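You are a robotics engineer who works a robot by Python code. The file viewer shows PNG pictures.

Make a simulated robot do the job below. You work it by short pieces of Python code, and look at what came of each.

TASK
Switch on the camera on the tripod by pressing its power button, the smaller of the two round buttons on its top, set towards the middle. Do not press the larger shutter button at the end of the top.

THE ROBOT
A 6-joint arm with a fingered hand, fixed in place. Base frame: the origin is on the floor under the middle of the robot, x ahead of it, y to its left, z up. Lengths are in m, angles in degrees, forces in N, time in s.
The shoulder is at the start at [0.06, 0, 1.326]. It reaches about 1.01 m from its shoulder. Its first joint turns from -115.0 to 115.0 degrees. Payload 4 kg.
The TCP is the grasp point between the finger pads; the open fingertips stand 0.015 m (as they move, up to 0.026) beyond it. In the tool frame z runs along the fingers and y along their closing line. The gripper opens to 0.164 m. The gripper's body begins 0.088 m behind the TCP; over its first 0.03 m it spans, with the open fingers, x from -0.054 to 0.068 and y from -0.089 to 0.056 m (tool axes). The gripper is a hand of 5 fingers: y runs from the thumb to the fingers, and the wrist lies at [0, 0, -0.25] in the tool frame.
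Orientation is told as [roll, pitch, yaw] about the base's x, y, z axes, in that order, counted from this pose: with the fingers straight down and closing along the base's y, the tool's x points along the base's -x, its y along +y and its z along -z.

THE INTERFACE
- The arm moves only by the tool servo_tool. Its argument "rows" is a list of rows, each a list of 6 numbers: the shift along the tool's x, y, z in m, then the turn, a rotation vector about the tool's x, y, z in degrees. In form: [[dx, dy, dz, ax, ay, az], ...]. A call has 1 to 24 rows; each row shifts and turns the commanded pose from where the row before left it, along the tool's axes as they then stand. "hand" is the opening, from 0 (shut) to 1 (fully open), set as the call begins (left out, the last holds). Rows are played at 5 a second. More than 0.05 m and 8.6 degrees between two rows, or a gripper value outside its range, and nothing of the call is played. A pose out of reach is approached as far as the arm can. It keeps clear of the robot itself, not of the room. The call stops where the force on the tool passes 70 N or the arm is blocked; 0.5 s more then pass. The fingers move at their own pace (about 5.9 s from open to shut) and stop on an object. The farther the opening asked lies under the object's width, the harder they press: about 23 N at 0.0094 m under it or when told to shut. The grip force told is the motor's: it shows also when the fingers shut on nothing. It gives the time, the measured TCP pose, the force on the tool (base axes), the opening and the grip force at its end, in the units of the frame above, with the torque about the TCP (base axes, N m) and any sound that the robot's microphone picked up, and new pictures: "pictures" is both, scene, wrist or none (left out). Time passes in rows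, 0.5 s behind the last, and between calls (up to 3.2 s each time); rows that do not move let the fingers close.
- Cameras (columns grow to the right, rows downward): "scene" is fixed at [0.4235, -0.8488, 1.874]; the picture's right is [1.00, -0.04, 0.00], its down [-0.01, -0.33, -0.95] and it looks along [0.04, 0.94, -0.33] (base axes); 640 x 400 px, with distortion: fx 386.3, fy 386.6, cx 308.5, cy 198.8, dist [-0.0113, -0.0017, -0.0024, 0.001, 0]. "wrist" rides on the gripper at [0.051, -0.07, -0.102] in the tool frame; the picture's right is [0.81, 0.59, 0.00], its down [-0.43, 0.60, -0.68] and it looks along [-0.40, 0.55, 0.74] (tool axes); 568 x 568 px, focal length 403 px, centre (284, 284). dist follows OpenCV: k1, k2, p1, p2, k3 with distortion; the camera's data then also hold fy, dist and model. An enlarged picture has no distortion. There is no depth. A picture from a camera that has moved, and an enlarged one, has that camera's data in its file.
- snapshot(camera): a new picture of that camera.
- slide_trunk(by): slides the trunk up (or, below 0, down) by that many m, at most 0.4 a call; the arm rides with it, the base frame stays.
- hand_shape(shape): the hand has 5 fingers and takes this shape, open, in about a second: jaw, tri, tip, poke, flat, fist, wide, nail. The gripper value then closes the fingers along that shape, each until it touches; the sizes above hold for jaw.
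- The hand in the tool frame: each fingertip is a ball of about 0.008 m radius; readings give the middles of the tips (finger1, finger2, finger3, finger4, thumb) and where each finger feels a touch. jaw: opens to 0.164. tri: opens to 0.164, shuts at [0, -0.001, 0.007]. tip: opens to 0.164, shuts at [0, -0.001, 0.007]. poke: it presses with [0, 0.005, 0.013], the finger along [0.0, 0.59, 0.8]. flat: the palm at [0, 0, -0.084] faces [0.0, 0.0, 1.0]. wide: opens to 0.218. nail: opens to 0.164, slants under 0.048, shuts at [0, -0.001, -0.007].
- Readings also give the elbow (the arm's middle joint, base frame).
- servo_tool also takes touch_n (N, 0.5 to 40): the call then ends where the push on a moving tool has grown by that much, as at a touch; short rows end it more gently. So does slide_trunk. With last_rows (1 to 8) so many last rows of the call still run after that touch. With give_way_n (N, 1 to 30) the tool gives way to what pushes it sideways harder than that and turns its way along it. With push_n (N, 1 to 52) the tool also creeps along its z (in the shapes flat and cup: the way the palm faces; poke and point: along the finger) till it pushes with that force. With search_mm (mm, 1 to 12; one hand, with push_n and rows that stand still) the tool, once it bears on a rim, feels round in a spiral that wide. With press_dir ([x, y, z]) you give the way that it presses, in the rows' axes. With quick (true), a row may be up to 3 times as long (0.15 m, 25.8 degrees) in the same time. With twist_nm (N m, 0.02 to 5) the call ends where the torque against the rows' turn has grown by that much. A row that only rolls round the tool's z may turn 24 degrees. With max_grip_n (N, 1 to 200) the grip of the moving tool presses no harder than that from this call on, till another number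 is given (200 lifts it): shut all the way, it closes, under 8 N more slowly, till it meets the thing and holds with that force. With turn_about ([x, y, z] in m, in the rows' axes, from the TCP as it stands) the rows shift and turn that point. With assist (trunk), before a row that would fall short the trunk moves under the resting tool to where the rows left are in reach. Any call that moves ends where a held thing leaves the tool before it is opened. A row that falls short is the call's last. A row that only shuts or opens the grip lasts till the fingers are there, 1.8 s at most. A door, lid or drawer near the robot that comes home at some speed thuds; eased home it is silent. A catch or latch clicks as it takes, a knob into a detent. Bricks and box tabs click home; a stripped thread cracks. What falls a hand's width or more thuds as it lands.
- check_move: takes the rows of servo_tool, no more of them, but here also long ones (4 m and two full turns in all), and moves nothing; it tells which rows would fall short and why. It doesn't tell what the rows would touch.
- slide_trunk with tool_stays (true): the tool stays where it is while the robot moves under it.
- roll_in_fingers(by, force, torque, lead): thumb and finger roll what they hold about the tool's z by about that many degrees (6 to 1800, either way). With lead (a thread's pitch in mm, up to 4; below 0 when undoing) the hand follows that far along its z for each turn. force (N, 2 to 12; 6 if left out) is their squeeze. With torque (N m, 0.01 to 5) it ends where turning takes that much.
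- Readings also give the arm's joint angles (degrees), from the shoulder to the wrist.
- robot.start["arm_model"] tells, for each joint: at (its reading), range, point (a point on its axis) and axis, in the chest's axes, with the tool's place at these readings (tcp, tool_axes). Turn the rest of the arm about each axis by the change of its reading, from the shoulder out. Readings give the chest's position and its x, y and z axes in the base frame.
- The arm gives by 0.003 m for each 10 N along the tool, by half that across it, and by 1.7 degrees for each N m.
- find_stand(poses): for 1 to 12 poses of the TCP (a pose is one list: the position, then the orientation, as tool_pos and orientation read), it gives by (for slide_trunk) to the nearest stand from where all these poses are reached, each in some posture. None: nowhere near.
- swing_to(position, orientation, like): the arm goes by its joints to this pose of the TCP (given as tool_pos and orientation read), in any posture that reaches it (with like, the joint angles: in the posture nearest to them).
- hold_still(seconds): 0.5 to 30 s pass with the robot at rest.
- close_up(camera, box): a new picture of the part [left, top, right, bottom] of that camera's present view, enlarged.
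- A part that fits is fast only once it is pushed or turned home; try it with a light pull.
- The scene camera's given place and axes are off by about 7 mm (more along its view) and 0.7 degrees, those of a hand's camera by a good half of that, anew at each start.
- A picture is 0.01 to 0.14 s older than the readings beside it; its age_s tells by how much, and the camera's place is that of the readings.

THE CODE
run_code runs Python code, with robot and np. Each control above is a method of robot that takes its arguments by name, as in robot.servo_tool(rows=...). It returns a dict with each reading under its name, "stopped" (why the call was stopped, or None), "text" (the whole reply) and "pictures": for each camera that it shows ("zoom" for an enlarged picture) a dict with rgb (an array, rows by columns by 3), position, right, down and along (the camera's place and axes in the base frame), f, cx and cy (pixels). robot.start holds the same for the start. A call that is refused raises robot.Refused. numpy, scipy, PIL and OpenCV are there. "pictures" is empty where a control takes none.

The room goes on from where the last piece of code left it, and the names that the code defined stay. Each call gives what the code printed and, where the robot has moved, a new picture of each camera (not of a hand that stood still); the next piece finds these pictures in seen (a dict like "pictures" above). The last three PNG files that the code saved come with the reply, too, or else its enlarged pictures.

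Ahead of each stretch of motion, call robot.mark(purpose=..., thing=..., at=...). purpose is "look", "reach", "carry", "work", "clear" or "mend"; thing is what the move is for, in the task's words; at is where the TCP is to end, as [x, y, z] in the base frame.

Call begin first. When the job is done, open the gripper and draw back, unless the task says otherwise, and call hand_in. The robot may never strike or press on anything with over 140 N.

Request:
begin()

```text
The code runs in /workdir/runs/start0.
clock: 0.0
tool_pos: [0.5178, -0.3027, 1.3779]
orientation: [-0.2, -0.3, -0.1]
force: [0.1, -0.3, -0.3]
moment: [0.02, 0.02, -0.02]
width: 0.1638
grasp_force: 0.1
shape: jaw
fingertips: [[0.0847, -0.0282, 0.0068], [0.0526, 0.0725, 0.0068], [-0.053, 0.0729, 0.0077], [-0.0858, -0.0276, 0.0074], [0.0004, -0.0895, 0.0069]]
joint angles: [33.7, 16.9, 0.0, 81.8, 0.0, 80.8, -123.7]
elbow: [0.1761, -0.076, 1.6519]
trunk travel left (down, up): [-0.854, 0.136]
chest position: [0.0023, -0.0004, 1.3246]
chest axes: [[1.0, 0.0, -0.0011], [0.0, 1.0, 0.0002], [0.0011, -0.0002, 1.0]]
at 0 s; pictures: scene, wrist
```

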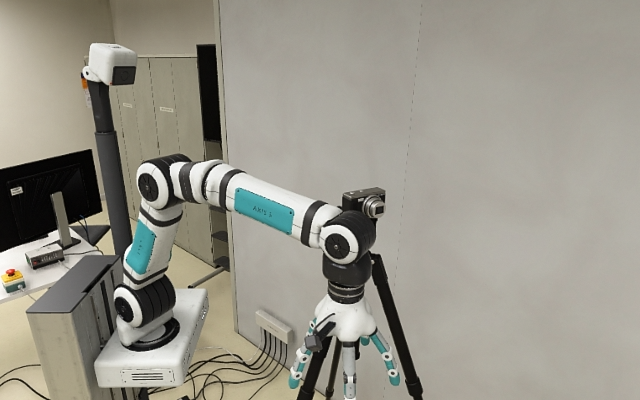

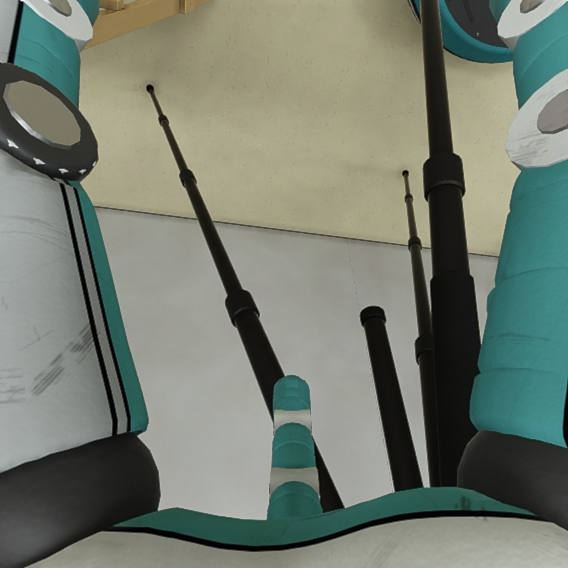

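```python
import json
s=robot.start
for k,v in s.items():
    if k not in('pictures','text'): print(k,v)
for k,v in s['pictures'].items():
    print(k,{a:b for a,b in v.items() if a!='rgb'})
z=robot.close_up(camera='scene',box=[330,175,400,235])
print({a:b for a,b in z['pictures']['zoom'].items() if a!='rgb'}, z['pictures']['zoom']['rgb'].shape)
z2=robot.close_up(camera='scene',box=[270,160,470,400])
```

```text
stopped None
clock 0.0
tool_pos [0.5178, -0.3027, 1.3779]
orientation [-0.2, -0.3, -0.1]
force [0.1, -0.3, -0.3]
moment [0.02, 0.02, -0.02]
width 0.1638
grasp_force 0.1
shape jaw
fingertips [[0.0847, -0.0282, 0.0068], [0.0526, 0.0725, 0.0068], [-0.053, 0.0729, 0.0077], [-0.0858, -0.0276, 0.0074], [0.0004, -0.0895, 0.0069]]
joint angles [33.7, 16.9, 0.0, 81.8, 0.0, 80.8, -123.7]
elbow [0.1761, -0.076, 1.6519]
trunk travel left (down, up) [-0.854, 0.136]
chest position [0.0023, -0.0004, 1.3246]
chest axes [[1.0, 0.0, -0.0011], [0.0, 1.0, 0.0002], [0.0011, -0.0002, 1.0]]
arm_model {'at': [33.66, 16.94, 0.0, 81.83, 0.0, 80.78, -123.66], 'range': [[-112.0, 112.0], [-18.0, 155.0], [0.0, 0.0], [2.0, 147.0], [-164.0, 164.0], [-81.0, 81.0], [-172.0, 172.0]], 'point': [[0.0586, 0.0002, -0.0996], [0.0585, 0.0002, 0.0004], [0.084, -0.0169, 0.1017], [0.1746, -0.0774, 0.3267], [0.286, -0.1515, 0.3456], [0.5121, -0.3021, 0.304], [0.5127, -0.3024, 0.234]], 'axis': [[0.0011, -0.0002, -1.0], [0.5543, 0.8323, 0.0005], [0.0, 0.0, 0.0], [0.5543, 0.8323, 0.0005], [0.8228, -0.5478, -0.1514], [0.5543, 0.8323, 0.0004], [0.0076, -0.0046, -1.0]], 'slides': [False, False, False, False, False, False, False], 'tcp': [0.5141, -0.3032, 0.054], 'tool_axes': [[-1.0, 0.0, -0.0076], [0.0, 1.0, -0.0046], [0.0076, -0.0046, -1.0]]}
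scene {'position': array([ 0.4235, -0.8488,  1.874 ]), 'right': array([ 0.9991, -0.0426,  0.    ]), 'down': array([-0.0139, -0.3261, -0.9452]), 'along': array([ 0.0403,  0.9444, -0.3264]), 'f': 386.3, 'cx': 308.5, 'cy': 198.8, 'fy': 386.6, 'dist': array([-0.0113, -0.0017, -0.0024,  0.001 ,  0.    ]), 'model': 'radial', 'age_s': 0.079}
wrist {'position': array([ 0.4661, -0.3742,  1.479 ]), 'right': array([-0.8097,  0.5868, -0.008 ]), 'down': array([0.4276, 0.5993, 0.6768]), 'along': array([ 0.4019,  0.5445, -0.7362]), 'f': 403.3, 'cx': 284.0, 'cy': 284.0, 'age_s': 0.043}
{'position': array([ 0.4235, -0.8488,  1.874 ]), 'right': array([ 0.9991, -0.0426,  0.    ]), 'down': array([-0.0139, -0.3261, -0.9452]), 'along': array([ 0.0403,  0.9444, -0.3264]), 'f': 2552.6, 'cx': -53.5, 'cy': 156.9, 'age_s': 0.079} (397, 640, 3)
at 0 s; pictures: 002_zoom.png, 003_zoom.png
```

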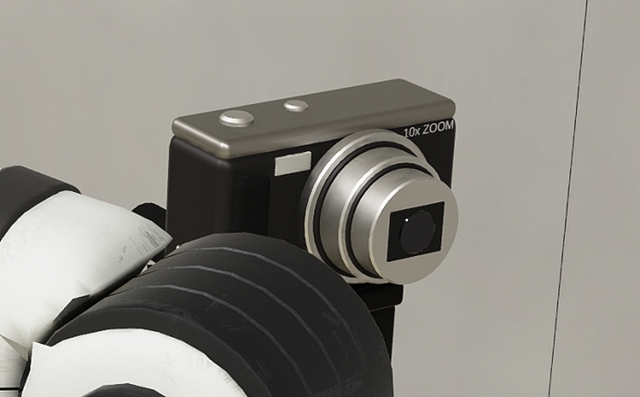

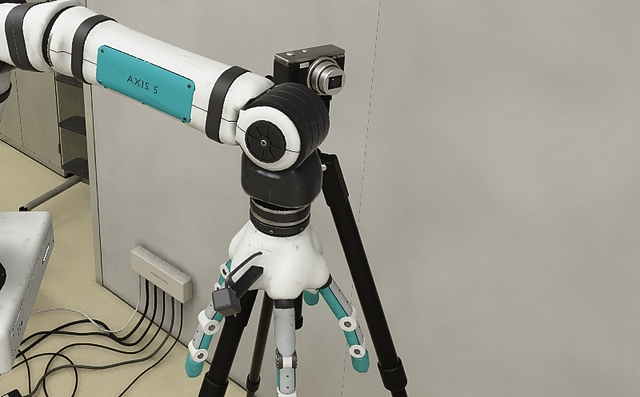

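```python
from PIL import Image
Z0=z['pictures']['zoom']
za=robot.close_up(camera='scene',box=[340,340,440,400])['pictures']['zoom']
zb=robot.close_up(camera='scene',box=[330,235,430,297])['pictures']['zoom']
zc=robot.close_up(camera='wrist',box=[200,130,520,450])['pictures']['zoom']
for p in (za,zb,zc): print({a:b for a,b in p.items() if a in('f','cx','cy')},p['rgb'].shape)
```

```text
{'f': 2456.6, 'cx': -200.9, 'cy': -896.7} (397, 640, 3)
{'f': 2459.5, 'cx': -136.2, 'cy': -230.7} (397, 640, 3)
{'f': 715.9, 'cx': 149.1, 'cy': 273.4} (568, 568, 3)
at 0 s; pictures: 004_zoom.png, 005_zoom.png, 006_zoom.png
```

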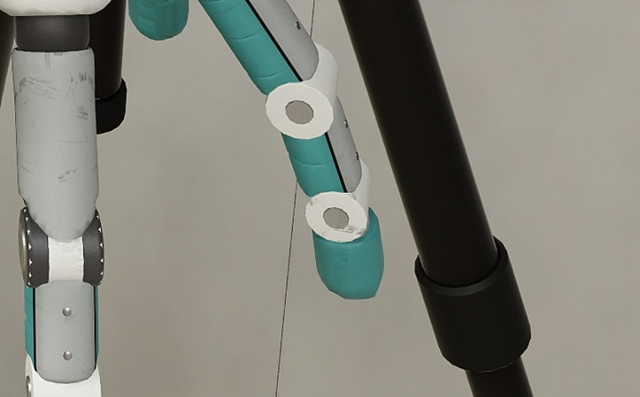

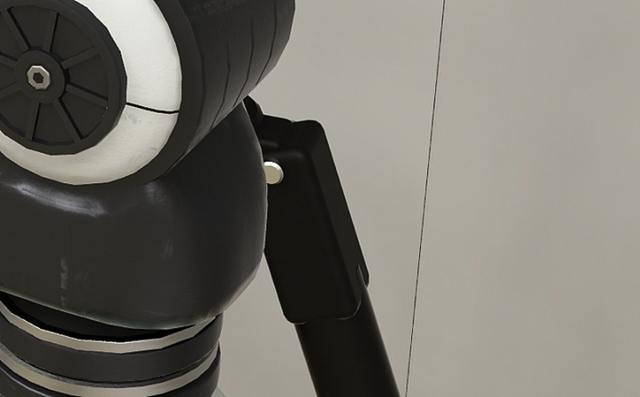

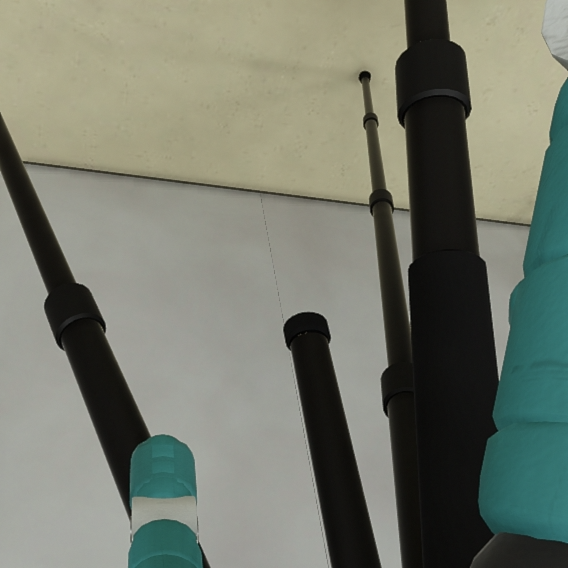

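```python
from scipy.spatial.transform import Rotation as Rot
def ray(p,u,v):
    d=np.array(p['along'])+(u-p['cx'])/p['f']*np.array(p['right'])+(v-p['cy'])/p.get('fy',p['f'])*np.array(p['down'])
    return np.array(p['position']),d/np.linalg.norm(d)
def tri(rs):
    A=np.zeros((3,3));b=np.zeros(3)
    for o,d in rs:
        M=np.eye(3)-np.outer(d,d);A+=M;b+=M@o
    x=np.linalg.solve(A,b)
    return x,[float(np.linalg.norm(np.cross(x-o,d))) for o,d in rs]
def proj(p,X):
    d=np.array(X)-p['position'];zz=d@p['along']
    return np.array([p['cx']+p['f']*(d@p['right'])/zz,p['cy']+p.get('fy',p['f'])*(d@p['down'])/zz])
np.set_printoptions(precision=4,suppress=True)
print('lock',tri([ray(za,473,305),ray(zc,75,314)]))
print('col',tri([ray(za,92,103),ray(zc,307,331)]))
W0=s['pictures']['wrist'];S0=s['pictures']['scene']
for uv in [(150,88),(405,173)]:
    o,d=ray(W0,*uv);print('foot',o+d*(0.01-o[2])/d[2])
for nm,uv in [('power',(295,103)),('shutter',(236,115))]:
  o,d=ray(Z0,*uv)
  for y in(-0.1,-0.05,0,0.05,0.1): print(nm,o+d*(y-o[1])/d[1])
for zt in (1.58,1.60,1.62):
    c=[]
    for uv in [(172,121),(226,147),(457,103),(400,78)]:
        o,d=ray(Z0,*uv);c.append(o+d*(zt-o[2])/d[2])
    c=np.array(c);print(zt,c,[np.linalg.norm(c[i]-c[(i+1)%4]) for i in range(4)],c.mean(0))
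```

```text
lock (array([ 0.7118, -0.1252,  1.1395]), [0.002857250443291005, 0.00285725044329108])
col (array([ 0.5697, -0.0836,  1.2017]), [0.0017319644632923952, 0.0017319644632923334])
foot [ 1.1064 -0.2936  0.01  ]
foot [0.5317 0.5083 0.01  ]
power [ 0.5637 -0.1     1.6313]
power [ 0.573  -0.05    1.6151]
power [0.5824 0.     1.5989]
power [0.5918 0.05   1.5827]
power [0.6011 0.1    1.5665]
shutter [ 0.5454 -0.1     1.6276]
shutter [ 0.5536 -0.05    1.6112]
shutter [0.5617 0.     1.5947]
shutter [0.5698 0.05   1.5783]
shutter [0.578  0.1    1.5618]
1.58 [[0.5444 0.0387 1.58  ]
 [0.5599 0.0084 1.58  ]
 [0.6541 0.0557 1.58  ]
 [0.6394 0.088  1.58  ]] [np.float64(0.03406345247919336), np.float64(0.105418957482747), np.float64(0.03548680692198208), np.float64(0.10698879471368365)] [0.5995 0.0477 1.58  ]
1.6 [[ 0.5362 -0.0216  1.6   ]
 [ 0.5506 -0.0499  1.6   ]
 [ 0.6385 -0.0058  1.6   ]
 [ 0.6247  0.0242  1.6   ]] [np.float64(0.03174621081394189), np.float64(0.09824759983085952), np.float64(0.033072738423888054), np.float64(0.09971064541343305)] [ 0.5875 -0.0133  1.6   ]
1.62 [[ 0.528  -0.082   1.62  ]
 [ 0.5414 -0.1082  1.62  ]
 [ 0.6228 -0.0674  1.62  ]
 [ 0.61   -0.0395  1.62  ]] [np.float64(0.029428969148690764), np.float64(0.09107624217897199), np.float64(0.03065866992579399), np.float64(0.09243249611318245)] [ 0.5755 -0.0743  1.62  ]
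at 0 s; pictures: none, as the robot has not moved
```

```python
from scipy.optimize import least_squares
am=s['arm_model'];q0=np.array(am['at']);PT=np.array(am['point']);AX=np.array(am['axis']);RG=np.array(am['range'])
CH=np.array(s['chest position']);CA=np.array(s['chest axes']).T
Rref=np.diag([-1.,1,-1])
def o2R(o): return Rot.from_euler('xyz',o,degrees=True).as_matrix()@Rref
def R2o(R): return Rot.from_matrix(R@Rref.T).as_euler('xyz',degrees=True)
TA=Rot.from_matrix(np.array(am['tool_axes']).T).as_matrix()
def fk(q,dz=0):
    R=np.eye(3);t=np.zeros(3);pts=[]
    for i in range(7):
        pts.append(R@PT[i]+t)
        if i==2: continue
        Ri=Rot.from_rotvec(AX[i]/np.linalg.norm(AX[i])*np.radians(q[i]-q0[i])).as_matrix()
        t=R@(PT[i]-Ri@PT[i])+t;R=R@Ri
    c=CH+[0,0,dz]
    return CA@(R@np.array(am['tcp'])+t)+c,CA@R@TA,np.array(pts)@CA.T+c
idx=[0,1,3,4,5,6]
def ik(p,R,qs,dz=0):
    def f(x):
        q=np.zeros(7);q[idx]=x;a,b,_=fk(q,dz)
        return np.r_[(a-p)*10,Rot.from_matrix(b@R.T).as_rotvec()]
    r=least_squares(f,qs[idx]);q=np.zeros(7);q[idx]=r.x
    return q,np.linalg.norm(r.fun)
print(fk(q0)[:2],o2R(s['orientation']))
B=np.array([0.567,-0.08,1.625])
np.set_printoptions(precision=3,suppress=True,linewidth=160)
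for dz in (0,0.1):
 for roll in (-30,-36.4,-42):
  for yaw in (30,45,60,70):
    R=o2R([roll,0,yaw])
    out=[]
    for h in (0.01,0.06):
        q,e=ik(B+[0,0,h],R,np.array([5,10,0,60,20,70,-160.]),dz);out.append((q.round(0),round(e,3)))
    print(dz,roll,yaw,(R@[0,.59,.8]).round(2),*out)
```

```text
(array([ 0.5165, -0.3036,  1.378 ]), array([[-1.    ,  0.    ,  0.0065],
       [-0.    ,  1.    , -0.0044],
       [-0.0065, -0.0044, -1.    ]])) [[-1.      0.0018  0.0052]
 [ 0.0017  1.     -0.0035]
 [-0.0052 -0.0035 -1.    ]]
0 -30 30 [-0.06  0.1  -0.99] (array([  -4.,    7.,    0.,   62.,  -27.,   96., -123.]), np.float64(0.0)) (array([  -4.,   13.,    0.,   46.,  -28.,  105., -127.]), np.float64(0.0))
0 -30 45 [-0.08  0.08 -0.99] (array([  -1.,    2.,    0.,   68.,  -21.,   88., -137.]), np.float64(0.0)) (array([  -1.,    7.,    0.,   53.,  -21.,   97., -141.]), np.float64(0.0))
0 -30 60 [-0.1   0.06 -0.99] (array([   2.,   -1.,    0.,   72.,  -13.,   83., -154.]), np.float64(0.0)) (array([   2.,    4.,    0.,   58.,  -13.,   91., -156.]), np.float64(0.0))
0 -30 70 [-0.1   0.04 -0.99] (array([   5.,   -3.,    0.,   73.,   -7.,   80., -166.]), np.float64(0.0)) (array([   5.,    2.,    0.,   59.,   -7.,   89., -167.]), np.float64(0.0))
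0 -36.4 30 [-0.    0.   -0.99] (array([  -6.,    4.,    0.,   68.,  -33.,   91., -119.]), np.float64(0.0)) (array([  -6.,    9.,    0.,   54.,  -33.,   99., -124.]), np.float64(0.0))
0 -36.4 45 [-0.    0.   -0.99] (array([  -4.,   -2.,    0.,   75.,  -27.,   82., -134.]), np.float64(0.0)) (array([  -4.,    3.,    0.,   62.,  -26.,   90., -138.]), np.float64(0.0))
0 -36.4 60 [-0.    0.   -0.99] (array([   1.,   -6.,    0.,   79.,  -17.,   75., -151.]), np.float64(0.0)) (array([   1.,   -2.,    0.,   66.,  -17.,   83., -154.]), np.float64(0.0))
0 -36.4 70 [-0.    0.   -0.99] (array([   5.,   -7.,    0.,   80.,  -10.,   72., -164.]), np.float64(0.0)) (array([   5.,   -3.,    0.,   68.,   -9.,   80., -166.]), np.float64(0.0))
0 -42 30 [ 0.05 -0.08 -0.99] (array([  -9.,    1.,    0.,   73.,  -39.,   88., -116.]), np.float64(0.0)) (array([  -9.,    6.,    0.,   61.,  -39.,   94., -121.]), np.float64(0.0))
0 -42 45 [ 0.07 -0.07 -0.99] (array([  -6.,   -5.,    0.,   80.,  -32.,   77., -130.]), np.float64(0.0)) (array([  -6.,   -1.,    0.,   68.,  -31.,   84., -134.]), np.float64(0.0))
0 -42 60 [ 0.08 -0.05 -0.99] (array([  -1.,   -9.,    0.,   85.,  -21.,   69., -148.]), np.float64(0.0)) (array([  -1.,   -6.,    0.,   73.,  -21.,   76., -151.]), np.float64(0.0))
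0 -42 70 [ 0.09 -0.03 -0.99] (array([   4.,  -11.,    0.,   86.,  -12.,   65., -163.]), np.float64(0.0)) (array([   4.,   -8.,    0.,   75.,  -11.,   72., -164.]), np.float64(0.0))
0.1 -30 30 [-0.06  0.1  -0.99] (array([  -4.,    1.,    0.,   84.,  -27.,   82., -116.]), np.float64(0.0)) (array([  -4.,    3.,    0.,   74.,  -27.,   88., -119.]), np.float64(0.0))
0.1 -30 45 [-0.08  0.08 -0.99] (array([  -1.,   -3.,    0.,   89.,  -22.,   74., -132.]), np.float64(0.0)) (array([  -1.,   -1.,    0.,   79.,  -21.,   81., -134.]), np.float64(0.0))
0.1 -30 60 [-0.1   0.06 -0.99] (array([   2.,   -7.,    0.,   92.,  -14.,   68., -150.]), np.float64(0.0)) (array([   2.,   -5.,    0.,   83.,  -14.,   75., -152.]), np.float64(0.0))
0.1 -30 70 [-0.1   0.04 -0.99] (array([   5.,   -8.,    0.,   93.,   -8.,   66., -164.]), np.float64(0.0)) (array([   5.,   -6.,    0.,   84.,   -8.,   73., -165.]), np.float64(0.0))
0.1 -36.4 30 [-0.    0.   -0.99] (array([  -6.,   -1.,    0.,   88.,  -34.,   79., -111.]), np.float64(0.0)) (array([  -6.,    1.,    0.,   79.,  -33.,   85., -115.]), np.float64(0.0))
0.1 -36.4 45 [-0.    0.   -0.99] (array([  -4.,   -6.,    0.,   94.,  -28.,   69., -127.]), np.float64(0.0)) (array([  -4.,   -5.,    0.,   85.,  -27.,   75., -130.]), np.float64(0.0))
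0.1 -36.4 60 [-0.    0.   -0.99] (array([   1.,  -10.,    0.,   98.,  -19.,   61., -146.]), np.float64(0.0)) (array([   1.,   -9.,    0.,   89.,  -18.,   68., -149.]), np.float64(0.0))
0.1 -36.4 70 [-0.    0.   -0.99] (array([   5.,  -12.,    0.,   99.,  -11.,   58., -162.]), np.float64(0.0)) (array([   5.,  -10.,    0.,   90.,  -10.,   65., -163.]), np.float64(0.0))
0.1 -42 30 [ 0.05 -0.08 -0.99] (array([  -9.,   -2.,    0.,   92.,  -40.,   76., -106.]), np.float64(0.0)) (array([  -9.,   -1.,    0.,   83.,  -39.,   82., -111.]), np.float64(0.0))
0.1 -42 45 [ 0.07 -0.07 -0.99] (array([  -6.,   -9.,    0.,   98.,  -35.,   65., -122.]), np.float64(0.0)) (array([  -6.,   -7.,    0.,   90.,  -33.,   71., -126.]), np.float64(0.0))
0.1 -42 60 [ 0.08 -0.05 -0.99] (array([  -1.,  -13.,    0.,  103.,  -24.,   55., -142.]), np.float64(0.0)) (array([  -1.,  -12.,    0.,   94.,  -23.,   62., -145.]), np.float64(0.0))
0.1 -42 70 [ 0.09 -0.03 -0.99] (array([   4.,  -15.,    0.,  104.,  -14.,   51., -159.]), np.float64(0.0)) (array([   4.,  -14.,    0.,   96.,  -13.,   58., -161.]), np.float64(0.0))
at 0 s; pictures: none, as the robot has not moved
```

```python
TIP=np.array([0,0.005,0.013])
def rows_from(poses,p0,R0):
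    rows=[];p,R=p0,R0
    for p1,R1 in poses:
        rows.append([float(x) for x in np.r_[R.T@(p1-p),Rot.from_matrix(R.T@R1).as_rotvec(degrees=True)]]);p,R=p1,R1
    return rows
R0=o2R(s['orientation']);p0=np.array(s['tool_pos'])+[0,0,0.1]
RT=o2R([-36.4,0,55])
pH=B+[0,0,0.065]-RT@TIP
def arc(p0,R0,N=16):
    rv=Rot.from_matrix(RT@R0.T).as_rotvec();poses=[]
    c1=p0+[0,0,0.16];c2=pH+[-0.025,-0.13,0.025]
    for i in range(1,N+1):
        u=i/N;t=0.5*u+0.5*(3*u*u-2*u**3)
        p=(1-t)**3*p0+3*(1-t)**2*t*c1+3*(1-t)*t*t*c2+t**3*pH
        a=1-(1-t)**1.8
        R=Rot.from_rotvec([0,-np.radians(14)*np.sin(np.pi*a),0]).as_matrix()@Rot.from_rotvec(rv*a).as_matrix()@R0
        poses.append((p,R))
    return poses
poses=arc(p0,R0);q=q0.copy()
g=np.array([[x,y,zz] for x in np.linspace(-.08,.08,9) for y in np.linspace(-.056,.07,9) for zz in np.linspace(-.135,.015,9)])
for (p,R),row in zip(poses,rows_from(poses,p0,R0)):
    q,e=ik(p,R,q,0.1)
    P=g@R.T+p
    dh=np.maximum(np.linalg.norm(P[:,:2]-[0.578,-0.085],axis=1)-0.06,0);dv=np.maximum(P[:,2]-1.625,0)
    print(p,q.round(0),'clear',np.hypot(dh,dv).min().round(3),np.linalg.norm(row[:3]).round(3),np.linalg.norm(row[3:]).round(1))
```

```text
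[ 0.518 -0.302  1.495] [  34.   14.    0.   84.    0.   78. -127.] clear 0.078 0.017 5.7
[ 0.518 -0.301  1.517] [  34.    9.    0.   87.    1.   73. -131.] clear 0.067 0.021 6.9
[ 0.519 -0.297  1.541] [  34.    5.    0.   90.    2.   69. -136.] clear 0.058 0.024 7.5
[ 0.52  -0.291  1.566] [  33.    1.    0.   92.    2.   65. -141.] clear 0.048 0.026 7.5
[ 0.522 -0.283  1.592] [  32.   -3.    0.   93.    2.   62. -144.] clear 0.037 0.027 7.1
[ 0.525 -0.271  1.617] [  31.   -5.    0.   94.    1.   61. -147.] clear 0.026 0.028 6.5
[ 0.528 -0.257  1.64 ] [  28.   -7.    0.   93.   -2.   60. -149.] clear 0.014 0.027 5.9
[ 0.532 -0.239  1.66 ] [  25.   -8.    0.   92.   -5.   61. -151.] clear 0.002 0.027 5.4
[ 0.536 -0.219  1.677] [  22.   -9.    0.   90.   -7.   63. -152.] clear 0.01 0.026 4.9
[ 0.54  -0.198  1.69 ] [  18.   -9.    0.   89.  -10.   65. -152.] clear 0.017 0.026 4.2
[ 0.545 -0.175  1.699] [  14.   -9.    0.   87.  -13.   67. -152.] clear 0.024 0.025 3.5
[ 0.549 -0.152  1.705] [  10.   -9.    0.   86.  -15.   69. -151.] clear 0.027 0.024 2.7
[ 0.554 -0.13   1.707] [   7.   -8.    0.   85.  -17.   71. -149.] clear 0.029 0.023 1.9
[ 0.558 -0.11   1.707] [   4.   -8.    0.   85.  -19.   72. -147.] clear 0.029 0.021 1.2
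[ 0.561 -0.092  1.706] [   1.   -7.    0.   85.  -20.   72. -145.] clear 0.027 0.018 0.6
[ 0.564 -0.078  1.703] [  -1.   -7.    0.   85.  -21.   73. -143.] clear 0.025 0.015 0.2
at 0 s; pictures: none, as the robot has not moved
```

```python
pH=B+[0,0,0.065]-RT@TIP
robot.mark(purpose='reach',thing="camera's power button",at=[float(x) for x in pH])
r=robot.hand_shape(shape='poke');print(r['text'])
r=robot.slide_trunk(by=0.11);print(r['text'])
```

```text
clock: 1.6
tool_pos: [0.5174, -0.3028, 1.378]
orientation: [-0.2, -0.2, -0.1]
force: [-0.1, 0.4, 0.5]
moment: [-0.01, -0.01, -0.01]
width: 0.0003
grasp_force: 0.1
shape: poke
fingertips: [[0.0231, -0.0071, -0.0304], [0.0133, 0.0206, -0.0294], [-0.0144, 0.02, -0.0281], [-0.024, -0.0085, -0.03], [0.0003, 0.0023, 0.0057]]
joint angles: [33.7, 16.9, 0.0, 81.8, 0.0, 80.9, -123.7]
elbow: [0.1761, -0.076, 1.6519]
trunk travel left (down, up): [-0.854, 0.136]
chest position: [0.0023, -0.0004, 1.3246]
chest axes: [[1.0, 0.0, -0.0012], [0.0, 1.0, 0.0002], [0.0012, -0.0002, 1.0]]
clock: 3.5
tool_pos: [0.5169, -0.3033, 1.4864]
orientation: [-0.2, -0.2, -0.1]
force: [0.5, -0.1, 0.3]
moment: [0.02, 0.0, 0.01]
width: 0.0003
grasp_force: 0.2
shape: poke
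fingertips: [[0.0253, -0.0078, -0.0318], [0.015, 0.0211, -0.0321], [-0.0156, 0.0215, -0.0312], [-0.026, -0.0093, -0.031], [-0.0003, -0.0003, 0.0074]]
joint angles: [33.7, 17.0, 0.0, 81.9, 0.0, 80.8, -123.7]
elbow: [0.1764, -0.0804, 1.7628]
trunk travel left (down, up): [-0.964, 0.026]
chest position: [0.0018, 0.0001, 1.4347]
chest axes: [[1.0, 0.0, -0.0012], [0.0, 1.0, 0.0002], [0.0012, -0.0002, 1.0]]
at 3 s; pictures: scene, wrist
```

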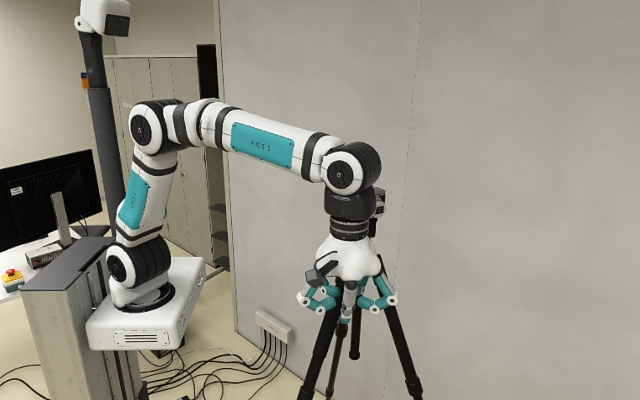

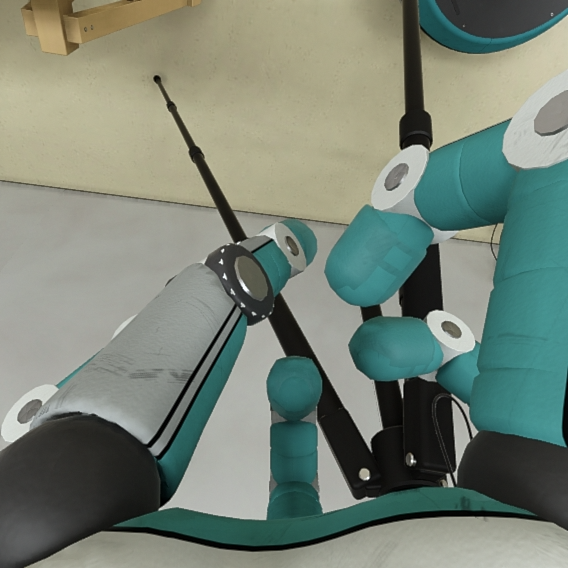

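```python
W1=seen['wrist'];S1=seen['scene']
print('bolt',tri([ray(zb,273,172),ray(W1,365,474)]))
R0=o2R(r['orientation']);p0=np.array(r['tool_pos'])
RT=o2R([-34,0,47])
BALL=np.array([-0.0003,-0.0003,0.0074])
pH=B+[0,0,0.05+0.008]-RT@BALL
def arc(p0,R0,N=16):
    rv=Rot.from_matrix(RT@R0.T).as_rotvec();poses=[]
    c1=p0+[0,0,0.21];c2=pH+[-0.035,-0.17,0.05]
    ts=np.linspace(0,1,400)[:,None]
    P=(1-ts)**3*p0+3*(1-ts)**2*ts*c1+3*(1-ts)*ts*ts*c2+ts**3*pH
    L=np.r_[0,np.cumsum(np.linalg.norm(np.diff(P,axis=0),axis=1))];L/=L[-1]
    for i in range(1,N+1):
        u=i/N;t=0.4*u+0.6*(3*u*u-2*u**3)
        p=np.array([np.interp(t,L,P[:,k]) for k in range(3)])
        a=1-max(1-t,0)**1.5
        R=Rot.from_rotvec([0,-np.radians(12)*np.sin(np.pi*a),0]).as_matrix()@Rot.from_rotvec(rv*a).as_matrix()@R0
        poses.append((p,R))
    return poses
poses=arc(p0,R0);q=q0.copy();rows=rows_from(poses,p0,R0)
for (p,R),row in zip(poses,rows):
    q,e=ik(p,R,q,0.11)
    gg=g[(g[:,2]<-0.003)|(np.hypot(g[:,0],g[:,1])<0.02)]
    P=gg@R.T+p
    dh=np.maximum(np.linalg.norm(P[:,:2]-[0.578,-0.085],axis=1)-0.06,0);dv=np.maximum(P[:,2]-1.625,0)
    print(p,q.round(0),'clear',np.hypot(dh,dv).min().round(3),np.linalg.norm(row[:3]).round(3),np.linalg.norm(row[3:]).round(1))
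print(robot.check_move(rows=rows)['text'])
```

```text
bolt (array([ 0.598, -0.093,  1.464]), [0.0008211504691406534, 0.0008211504691403877])
[ 0.517 -0.303  1.499] [  34.   15.    0.   83.    0.   79. -126.] clear 0.082 0.013 3.6
[ 0.517 -0.303  1.517] [  34.   12.    0.   85.    0.   76. -129.] clear 0.074 0.018 4.8
[ 0.517 -0.302  1.538] [  34.    9.    0.   86.    1.   74. -132.] clear 0.067 0.022 5.7
[ 0.518 -0.3    1.563] [  34.    5.    0.   88.    1.   71. -136.] clear 0.062 0.025 6.1
[ 0.518 -0.296  1.591] [  33.    2.    0.   88.    0.   69. -139.] clear 0.056 0.028 6.0
[ 0.52  -0.29   1.621] [  32.   -1.    0.   88.   -1.   68. -142.] clear 0.05 0.03 5.7
[ 0.522 -0.279  1.65 ] [  30.   -2.    0.   86.   -2.   68. -144.] clear 0.044 0.032 5.3
[ 0.525 -0.262  1.677] [  27.   -4.    0.   84.   -5.   69. -145.] clear 0.046 0.032 5.0
[ 0.531 -0.237  1.697] [  23.   -5.    0.   83.   -8.   71. -145.] clear 0.052 0.032 4.6
[ 0.537 -0.208  1.706] [  18.   -5.    0.   83.  -12.   72. -144.] clear 0.053 0.031 4.2
[ 0.543 -0.178  1.708] [  13.   -6.    0.   83.  -15.   73. -142.] clear 0.05 0.03 3.7
[ 0.548 -0.151  1.706] [   9.   -6.    0.   84.  -18.   74. -140.] clear 0.046 0.028 3.0
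[ 0.553 -0.127  1.701] [   5.   -6.    0.   84.  -21.   75. -138.] clear 0.041 0.025 2.3
[ 0.558 -0.106  1.697] [   2.   -6.    0.   85.  -22.   75. -137.] clear 0.036 0.022 1.6
[ 0.561 -0.089  1.692] [  -1.   -5.    0.   85.  -24.   76. -135.] clear 0.033 0.018 0.9
[ 0.564 -0.077  1.689] [  -3.   -5.    0.   85.  -24.   76. -133.] clear 0.032 0.013 0.3
every row is in reach
fingertips at the last pose, as now bent (base frame): [[0.535, -0.088, 1.722], [0.525, -0.064, 1.705], [0.546, -0.041, 1.704], [0.572, -0.051, 1.722], [0.564, -0.08, 1.685]]
at 3 s; pictures: scene, wrist
```

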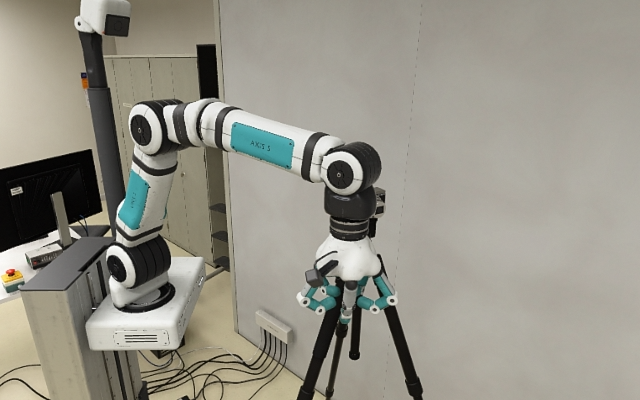

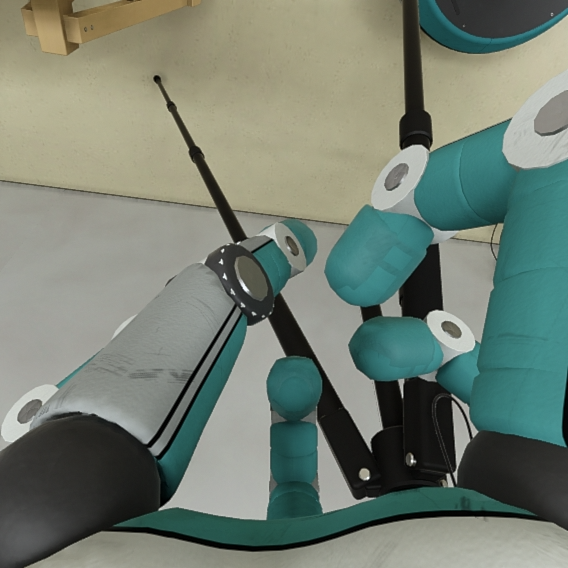

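```python
Rs=o2R(r['orientation']);ps=np.array(r['tool_pos'])
WC={k:Rs.T@W1[k] for k in('right','down','along')};WC['position']=Rs.T@(W1['position']-ps)
def wcam(p,R):
    c={k:R@WC[k] for k in('right','down','along')};c['position']=p+R@WC['position'];c.update(f=403.3,cx=284,cy=284);return c
o,d=ray(Z0,295,103)
for p in [poses[-3][0],poses[-2][0],poses[-1][0],np.array([0.56,-0.105,1.688]),np.array([0.565,-0.105,1.688]),np.array([0.568,-0.105,1.688])]:
    print(p,[proj(wcam(p,RT),o+d*(y-o[1])/d[1]).round() for y in(-0.095,-0.085,-0.075)])
```

```text
[ 0.558 -0.106  1.697] [array([312., 257.]), array([305., 273.]), array([298., 288.])]
[ 0.561 -0.089  1.692] [array([327., 228.]), array([319., 246.]), array([311., 262.])]
[ 0.564 -0.077  1.689] [array([338., 205.]), array([329., 224.]), array([321., 242.])]
[ 0.56  -0.105  1.688] [array([313., 260.]), array([305., 277.]), array([298., 292.])]
[ 0.565 -0.105  1.688] [array([322., 264.]), array([314., 280.]), array([307., 295.])]
[ 0.568 -0.105  1.688] [array([328., 266.]), array([320., 282.]), array([312., 298.])]
at 3 s; pictures: none, as the robot has not moved
```

```python
pH=np.array([0.565,-0.112,1.688])
def arc(p0,R0,N=16):
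    rv=Rot.from_matrix(RT@R0.T).as_rotvec();poses=[]
    c1=p0+[0,0,0.21];c2=pH+[-0.03,-0.13,0.055]
    ts=np.linspace(0,1,400)[:,None]
    P=(1-ts)**3*p0+3*(1-ts)**2*ts*c1+3*(1-ts)*ts*ts*c2+ts**3*pH
    L=np.r_[0,np.cumsum(np.linalg.norm(np.diff(P,axis=0),axis=1))];L/=L[-1]
    for i in range(1,N+1):
        u=i/N;t=0.4*u+0.6*(3*u*u-2*u**3)
        p=np.array([np.interp(t,L,P[:,k]) for k in range(3)])
        a=1-max(1-t,0)**1.5
        R=Rot.from_rotvec([0,-np.radians(12)*np.sin(np.pi*a),0]).as_matrix()@Rot.from_rotvec(rv*a).as_matrix()@R0
        poses.append((p,R))
    return poses
poses=arc(p0,R0);rows=rows_from(poses,p0,R0)
cl=[]
for p,R in poses:
    P=gg@R.T+p
    cl.append(np.hypot(np.maximum(np.linalg.norm(P[:,:2]-[0.578,-0.085],axis=1)-0.06,0),np.maximum(P[:,2]-1.625,0)).min())
ck=robot.check_move(rows=rows)['text'];print(np.array(cl),ck)
if min(cl)>0.028 and ck.startswith('every row'):
    robot.mark(purpose='reach',thing="camera's power button",at=[float(x) for x in pH])
    r=robot.servo_tool(rows=rows,pictures='both');print(r['text'])
    W2=r['pictures']['wrist']
    Zs2=robot.close_up(camera='scene',box=[310,150,416,216])['pictures']['zoom']
    Zw2=robot.close_up(camera='wrist',box=[170,180,420,430])['pictures']['zoom']
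```

```text
[0.082 0.074 0.067 0.061 0.056 0.051 0.045 0.042 0.048 0.053 0.053 0.049 0.043 0.037 0.031 0.027] every row is in reach
fingertips at the last pose, as now bent (base frame): [[0.537, -0.123, 1.721], [0.526, -0.098, 1.704], [0.548, -0.076, 1.703], [0.573, -0.086, 1.721], [0.566, -0.115, 1.684]]
at 3 s; pictures: scene, wrist
```

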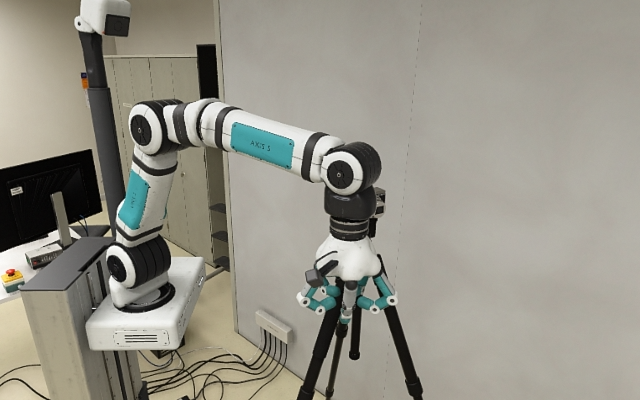

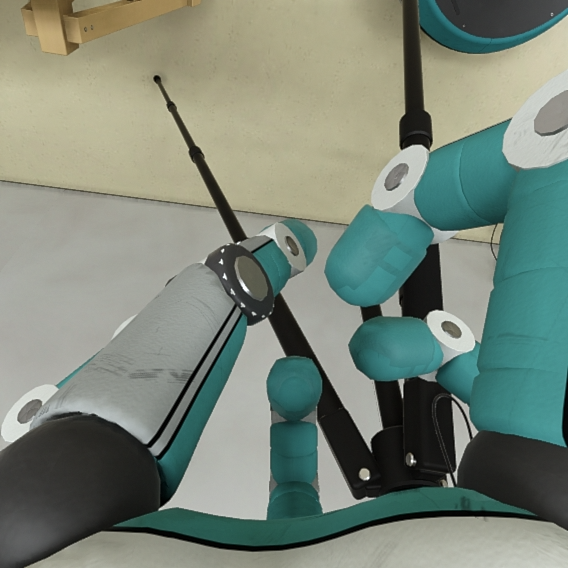

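```python
robot.mark(purpose='reach',thing="camera's power button",at=[float(x) for x in pH])
r=robot.servo_tool(rows=rows,pictures='both');print(r['text'])
W2=r['pictures']['wrist']
Zs2=robot.close_up(camera='scene',box=[310,150,416,216])['pictures']['zoom']
Zw2=robot.close_up(camera='wrist',box=[170,180,420,430])['pictures']['zoom']
```

```text
clock: 7.7
tool_pos: [0.563, -0.1137, 1.6889]
orientation: [-34.1, 0.0, 46.9]
force: [-0.4, -0.3, -0.1]
moment: [0.0, 0.0, -0.01]
width: 0.0003
grasp_force: 0.1
shape: poke
fingertips: [[0.0253, -0.0078, -0.0318], [0.015, 0.0211, -0.0321], [-0.0156, 0.0215, -0.0312], [-0.026, -0.0093, -0.031], [-0.0003, -0.0003, 0.0074]]
joint angles: [2.8, -5.1, 0.0, 85.5, -22.2, 73.4, -138.2]
elbow: [0.067, 0.0013, 1.7902]
joints allow a turn about the tool's z of: [310.0, -30.0]
trunk travel left (down, up): [-0.964, 0.026]
chest position: [0.0001, 0.0007, 1.4333]
chest axes: [[1.0, 0.0, -0.0007], [0.0, 1.0, -0.0007], [0.0007, 0.0007, 1.0]]
at 8 s; pictures: scene, wrist, 015_zoom.png, 016_zoom.png
```

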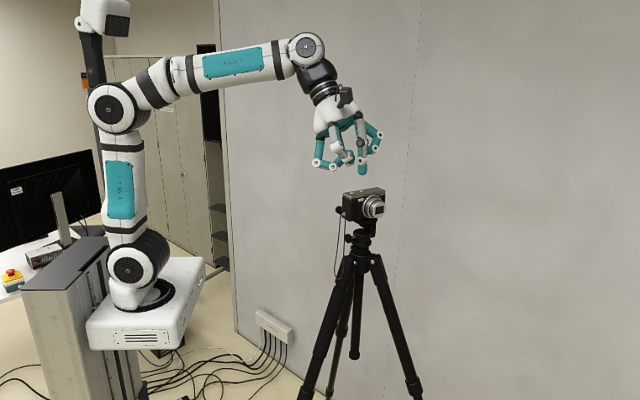

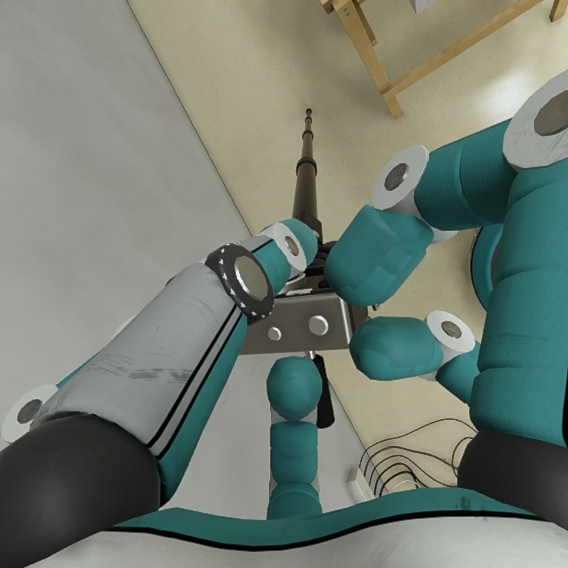

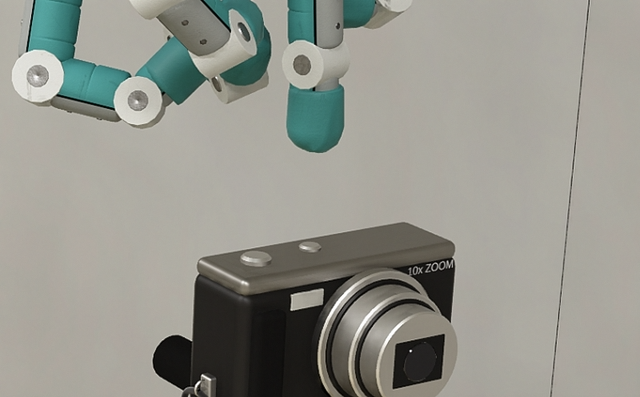

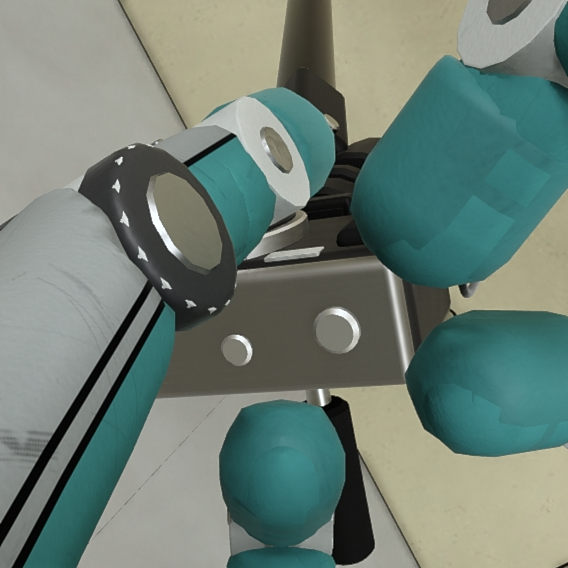

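```python
np.set_printoptions(precision=4,suppress=True,linewidth=160)
Rn=o2R(r['orientation']);pn=np.array(r['tool_pos']);ball=pn+Rn@np.array(r['fingertips'][4])
print('ball',ball,proj(Zs2,ball),proj(Zw2,ball), 'r px',0.008*Zs2['f']/((ball-Zs2['position'])@Zs2['along']),0.008*Zw2['f']/((ball-Zw2['position'])@Zw2['along']))
for i in range(4):
    X=pn+Rn@np.array(r['fingertips'][i]);print(i,X,proj(Zs2,X),proj(Zw2,X))
print('power',tri([ray(Zs2,309.5,245),ray(Zw2,235,350.5)]))
print('shutter',tri([ray(Zs2,256,256),ray(Zw2,335,331)]))
print('disc',tri([ray(Zs2,302,65),ray(Zw2,276,150)]))
Zw3=robot.close_up(camera='wrist',box=[230,205,390,365])['pictures']['zoom']
from PIL import ImageDraw
def overlay(p,pts,name,k=2):
    im=Image.fromarray(p['rgb']).resize((p['rgb'].shape[1]*k,p['rgb'].shape[0]*k),Image.BICUBIC);dr=ImageDraw.Draw(im)
    for X,rad in pts:
        u,v=proj(p,X)*k;rr=k*rad*p['f']/((X-p['position'])@p['along'])
        dr.ellipse([u-rr,v-rr,u+rr,v+rr],outline='red');dr.line([u-4,v,u+4,v],fill='red');dr.line([u,v-4,u,v+4],fill='red')
    im.save(name)
PB=tri([ray(Zs2,309.5,245),ray(Zw2,235,350.5)])[0]
pts=[(pn+Rn@np.array(f),0.008) for f in r['fingertips']]+[(PB,0.004)]
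overlay(Zs2,pts,'a.png');overlay(Zw2,pts,'b.png');overlay(Zw3,pts,'c.png')
```

```text
ball [ 0.5664 -0.1165  1.6829] [333.1906 108.9298] [262.6947 171.4992] r px 24.445873970655413 52.47501559759153
0 [ 0.5374 -0.1244  1.7196] [252.7426   4.3244] [418.1084 246.7638]
1 [ 0.5269 -0.1004  1.7037] [208.3745  37.0773] [459.938  417.4398]
2 [ 0.5479 -0.0782  1.7027] [261.3755  24.767 ] [266.0949 490.3516]
3 [ 0.5737 -0.0881  1.7198] [344.7346 -19.8708] [ 58.4965 408.0112]
power (array([ 0.5763, -0.0533,  1.6163]), [0.0036989608171653413, 0.0036989608171652975])
shutter (array([ 0.5545, -0.0678,  1.6167]), [0.0035848283113953674, 0.003584828311395329])
disc (array([ 0.5572, -0.1244,  1.7003]), [0.003193189224796402, 0.0031931892247964878])
at 8 s; pictures: a.png, b.png, c.png
```

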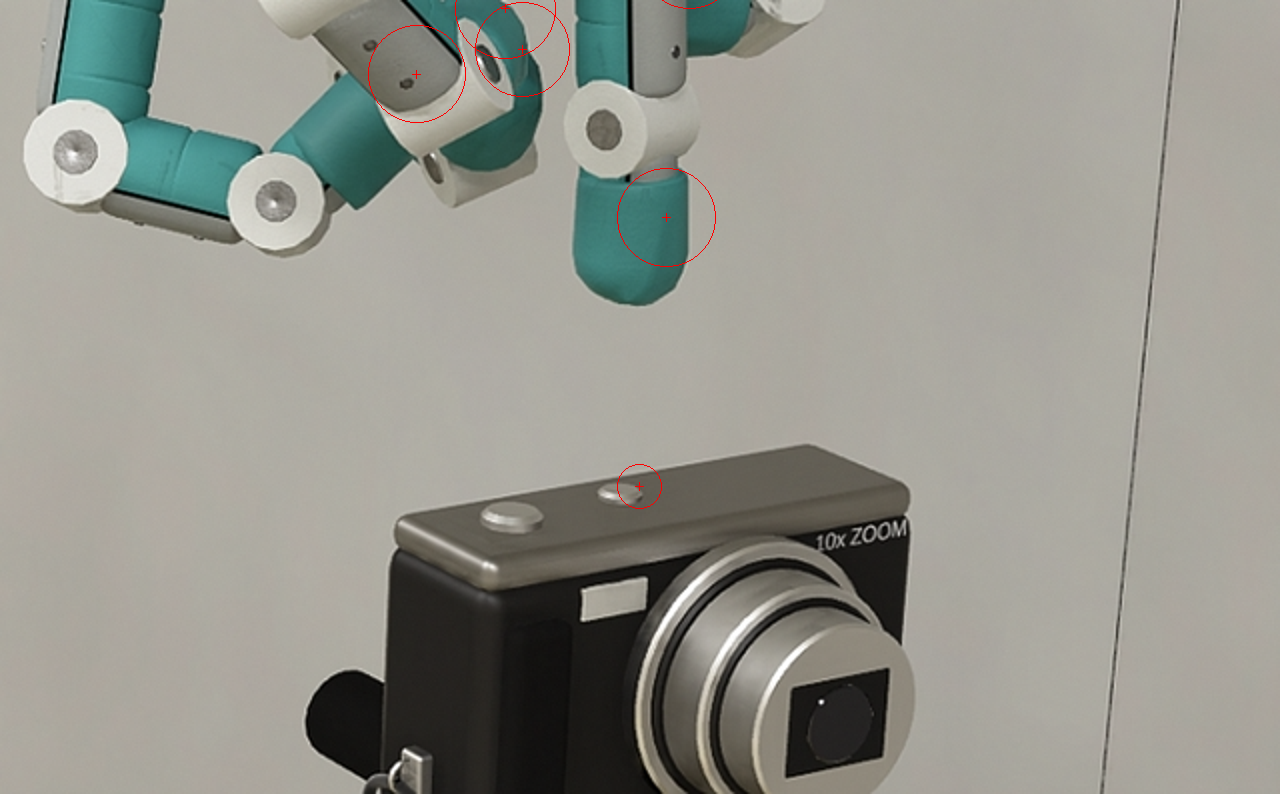

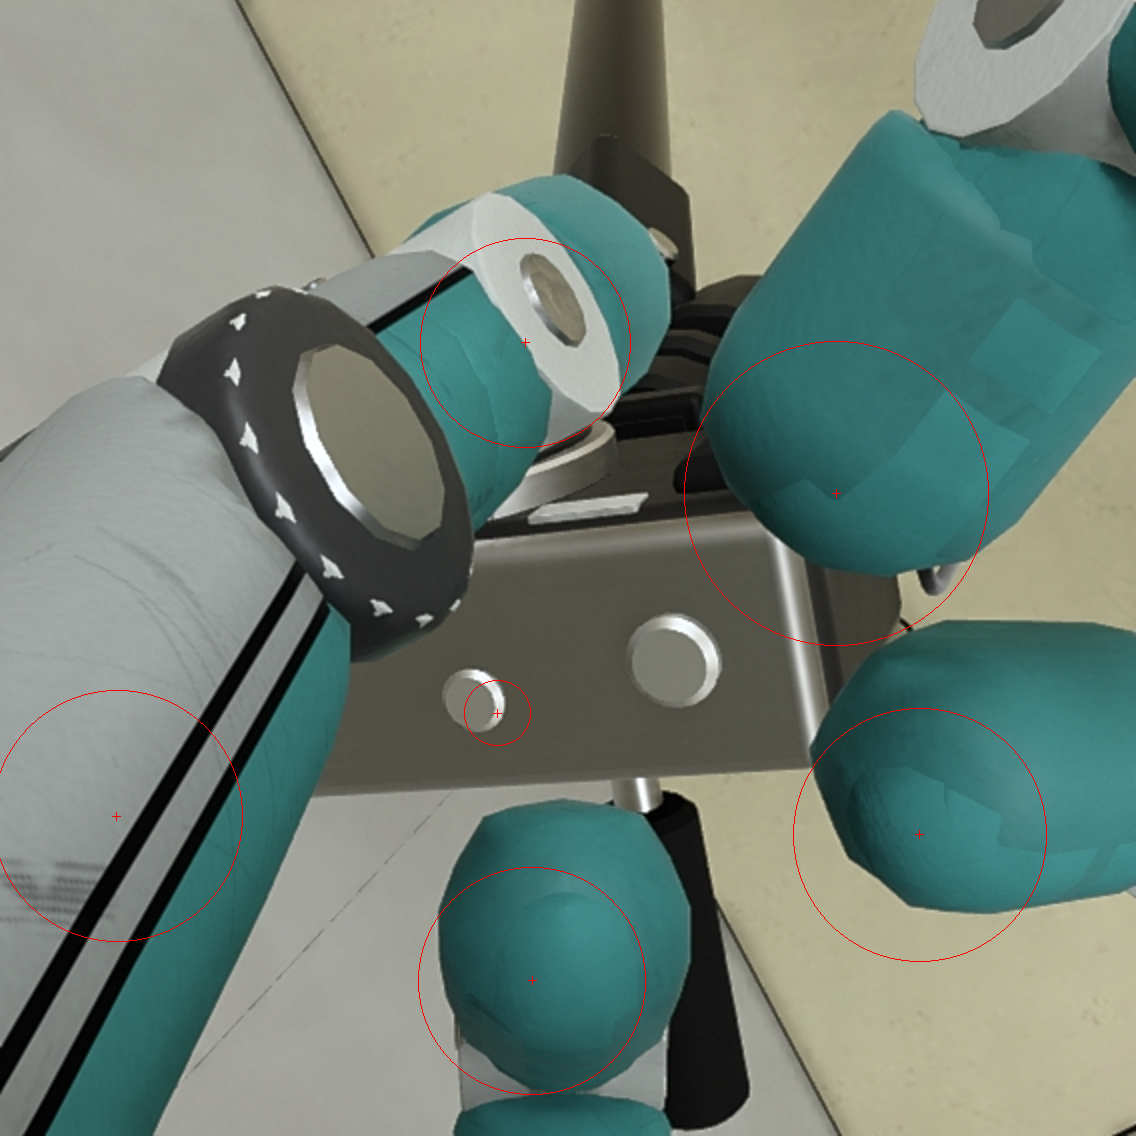

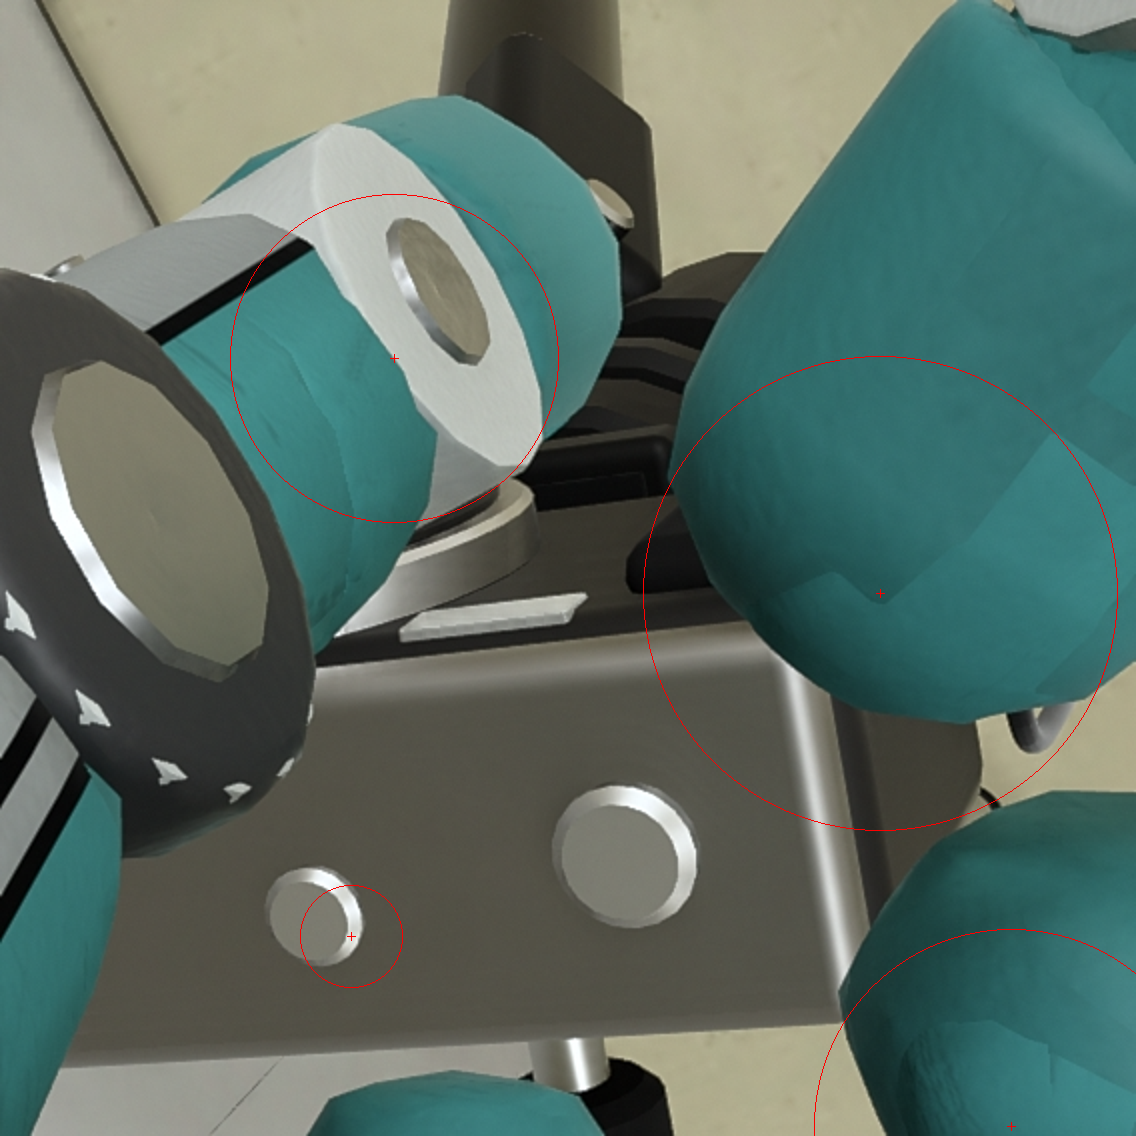

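```python
def adj(p,x):
    A=np.array([p['right'],p['down'],p['along']]).T
    A2=A@Rot.from_rotvec(x[3:]).as_matrix()
    c=dict(p);c['position']=p['position']+A@x[:3];c['right'],c['down'],c['along']=A2.T;return c
F=[pn+Rn@np.array(f) for f in r['fingertips']]
known=[('s',Zs2,F[4],(315.5,127),2),('w',Zw2,F[4],(276,146),3),('w',Zw2,F[2],(282,460),3.5),('w',Zw2,F[1],(470,384),4.5),('w',Zw2,F[0],(432,208),5)]
Rst=o2R(s['orientation']);pst=np.array(s['tool_pos'])
Xf=pst+Rst@np.array(s['fingertips'][3]);print(proj(za,Xf))
known.append(('s',za,Xf,(350,266),4))
free={'power':[('s',Zs2,(309.5,244.5),1),('w',Zw2,(235,350.8),1)],
 'shutter':[('s',Zs2,(256,255.5),1),('w',Zw2,(335,331.3),1)],
 'disc':[('s',Zs2,(302,65),1),('w',Zw2,(278,149),1.5)],
 'bolt':[('s',zb,(273,172),4),('w',W1,(365,474),2)],
 'lock':[('s',za,(473,305),5),('w',zc,(75,314),3)]}
def ba():
    names=list(free)
    x0=np.r_[np.zeros(12),np.concatenate([tri([ray(p,*uv) for _,p,uv,_ in free[n]])[0] for n in names])]
    def f(x):
        c={'s':x[:6],'w':x[6:12]};res=[x[:3]/[.005,.005,.008],x[3:6]/np.radians(.5),x[6:9]/[.003,.003,.004],x[9:12]/np.radians(.3)]
        for k,p,X,uv,sg in known: res.append((proj(adj(p,c[k]),X)-uv)/sg)
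        for i,n in enumerate(names):
            for k,p,uv,sg in free[n]: res.append((proj(adj(p,c[k]),x[12+3*i:15+3*i])-uv)/sg)
        return np.concatenate(res)
    o=least_squares(f,x0,x_scale=0.001);sd=np.sqrt(np.diag(np.linalg.inv(o.jac.T@o.jac)))
    print(o.x[:12]);print(o.fun.round(1))
    for i,n in enumerate(names): print(n,o.x[12+3*i:15+3*i],sd[12+3*i:15+3*i])
    return o.x
X=ba()
```

```text
[385.7974 232.7295]
[ 0.0036 -0.0037  0.0042  0.0018  0.0044 -0.011  -0.0018  0.0036 -0.0016 -0.0031 -0.0014  0.0003]
[ 0.7 -0.7  0.5  0.2  0.5 -1.3 -0.6  1.2 -0.4 -0.6 -0.3  0.1 -0.1  0.1 -0.2  0.  -0.6 -0.3  0.5  0.   0.3  0.4  0.6 -0.5  0.1 -0.   0.1  0.  -0.   0.  -0.
 -0.  -0.1  0.  -0.1 -0.  -0.1 -0.2 -0.2 -0.2 -0.2  0.5  0.   0.6]
power [ 0.5795 -0.0505  1.6217] [0.0006 0.0008 0.001 ]
shutter [ 0.5577 -0.0652  1.6223] [0.0005 0.0007 0.0009]
disc [ 0.5599 -0.1215  1.7048] [0.0004 0.0004 0.0008]
bolt [ 0.6115 -0.0691  1.4582] [0.0035 0.0098 0.0051]
lock [ 0.7272 -0.1118  1.1334] [0.005  0.0073 0.0086]
at 8 s; pictures: none, as the robot has not moved
```

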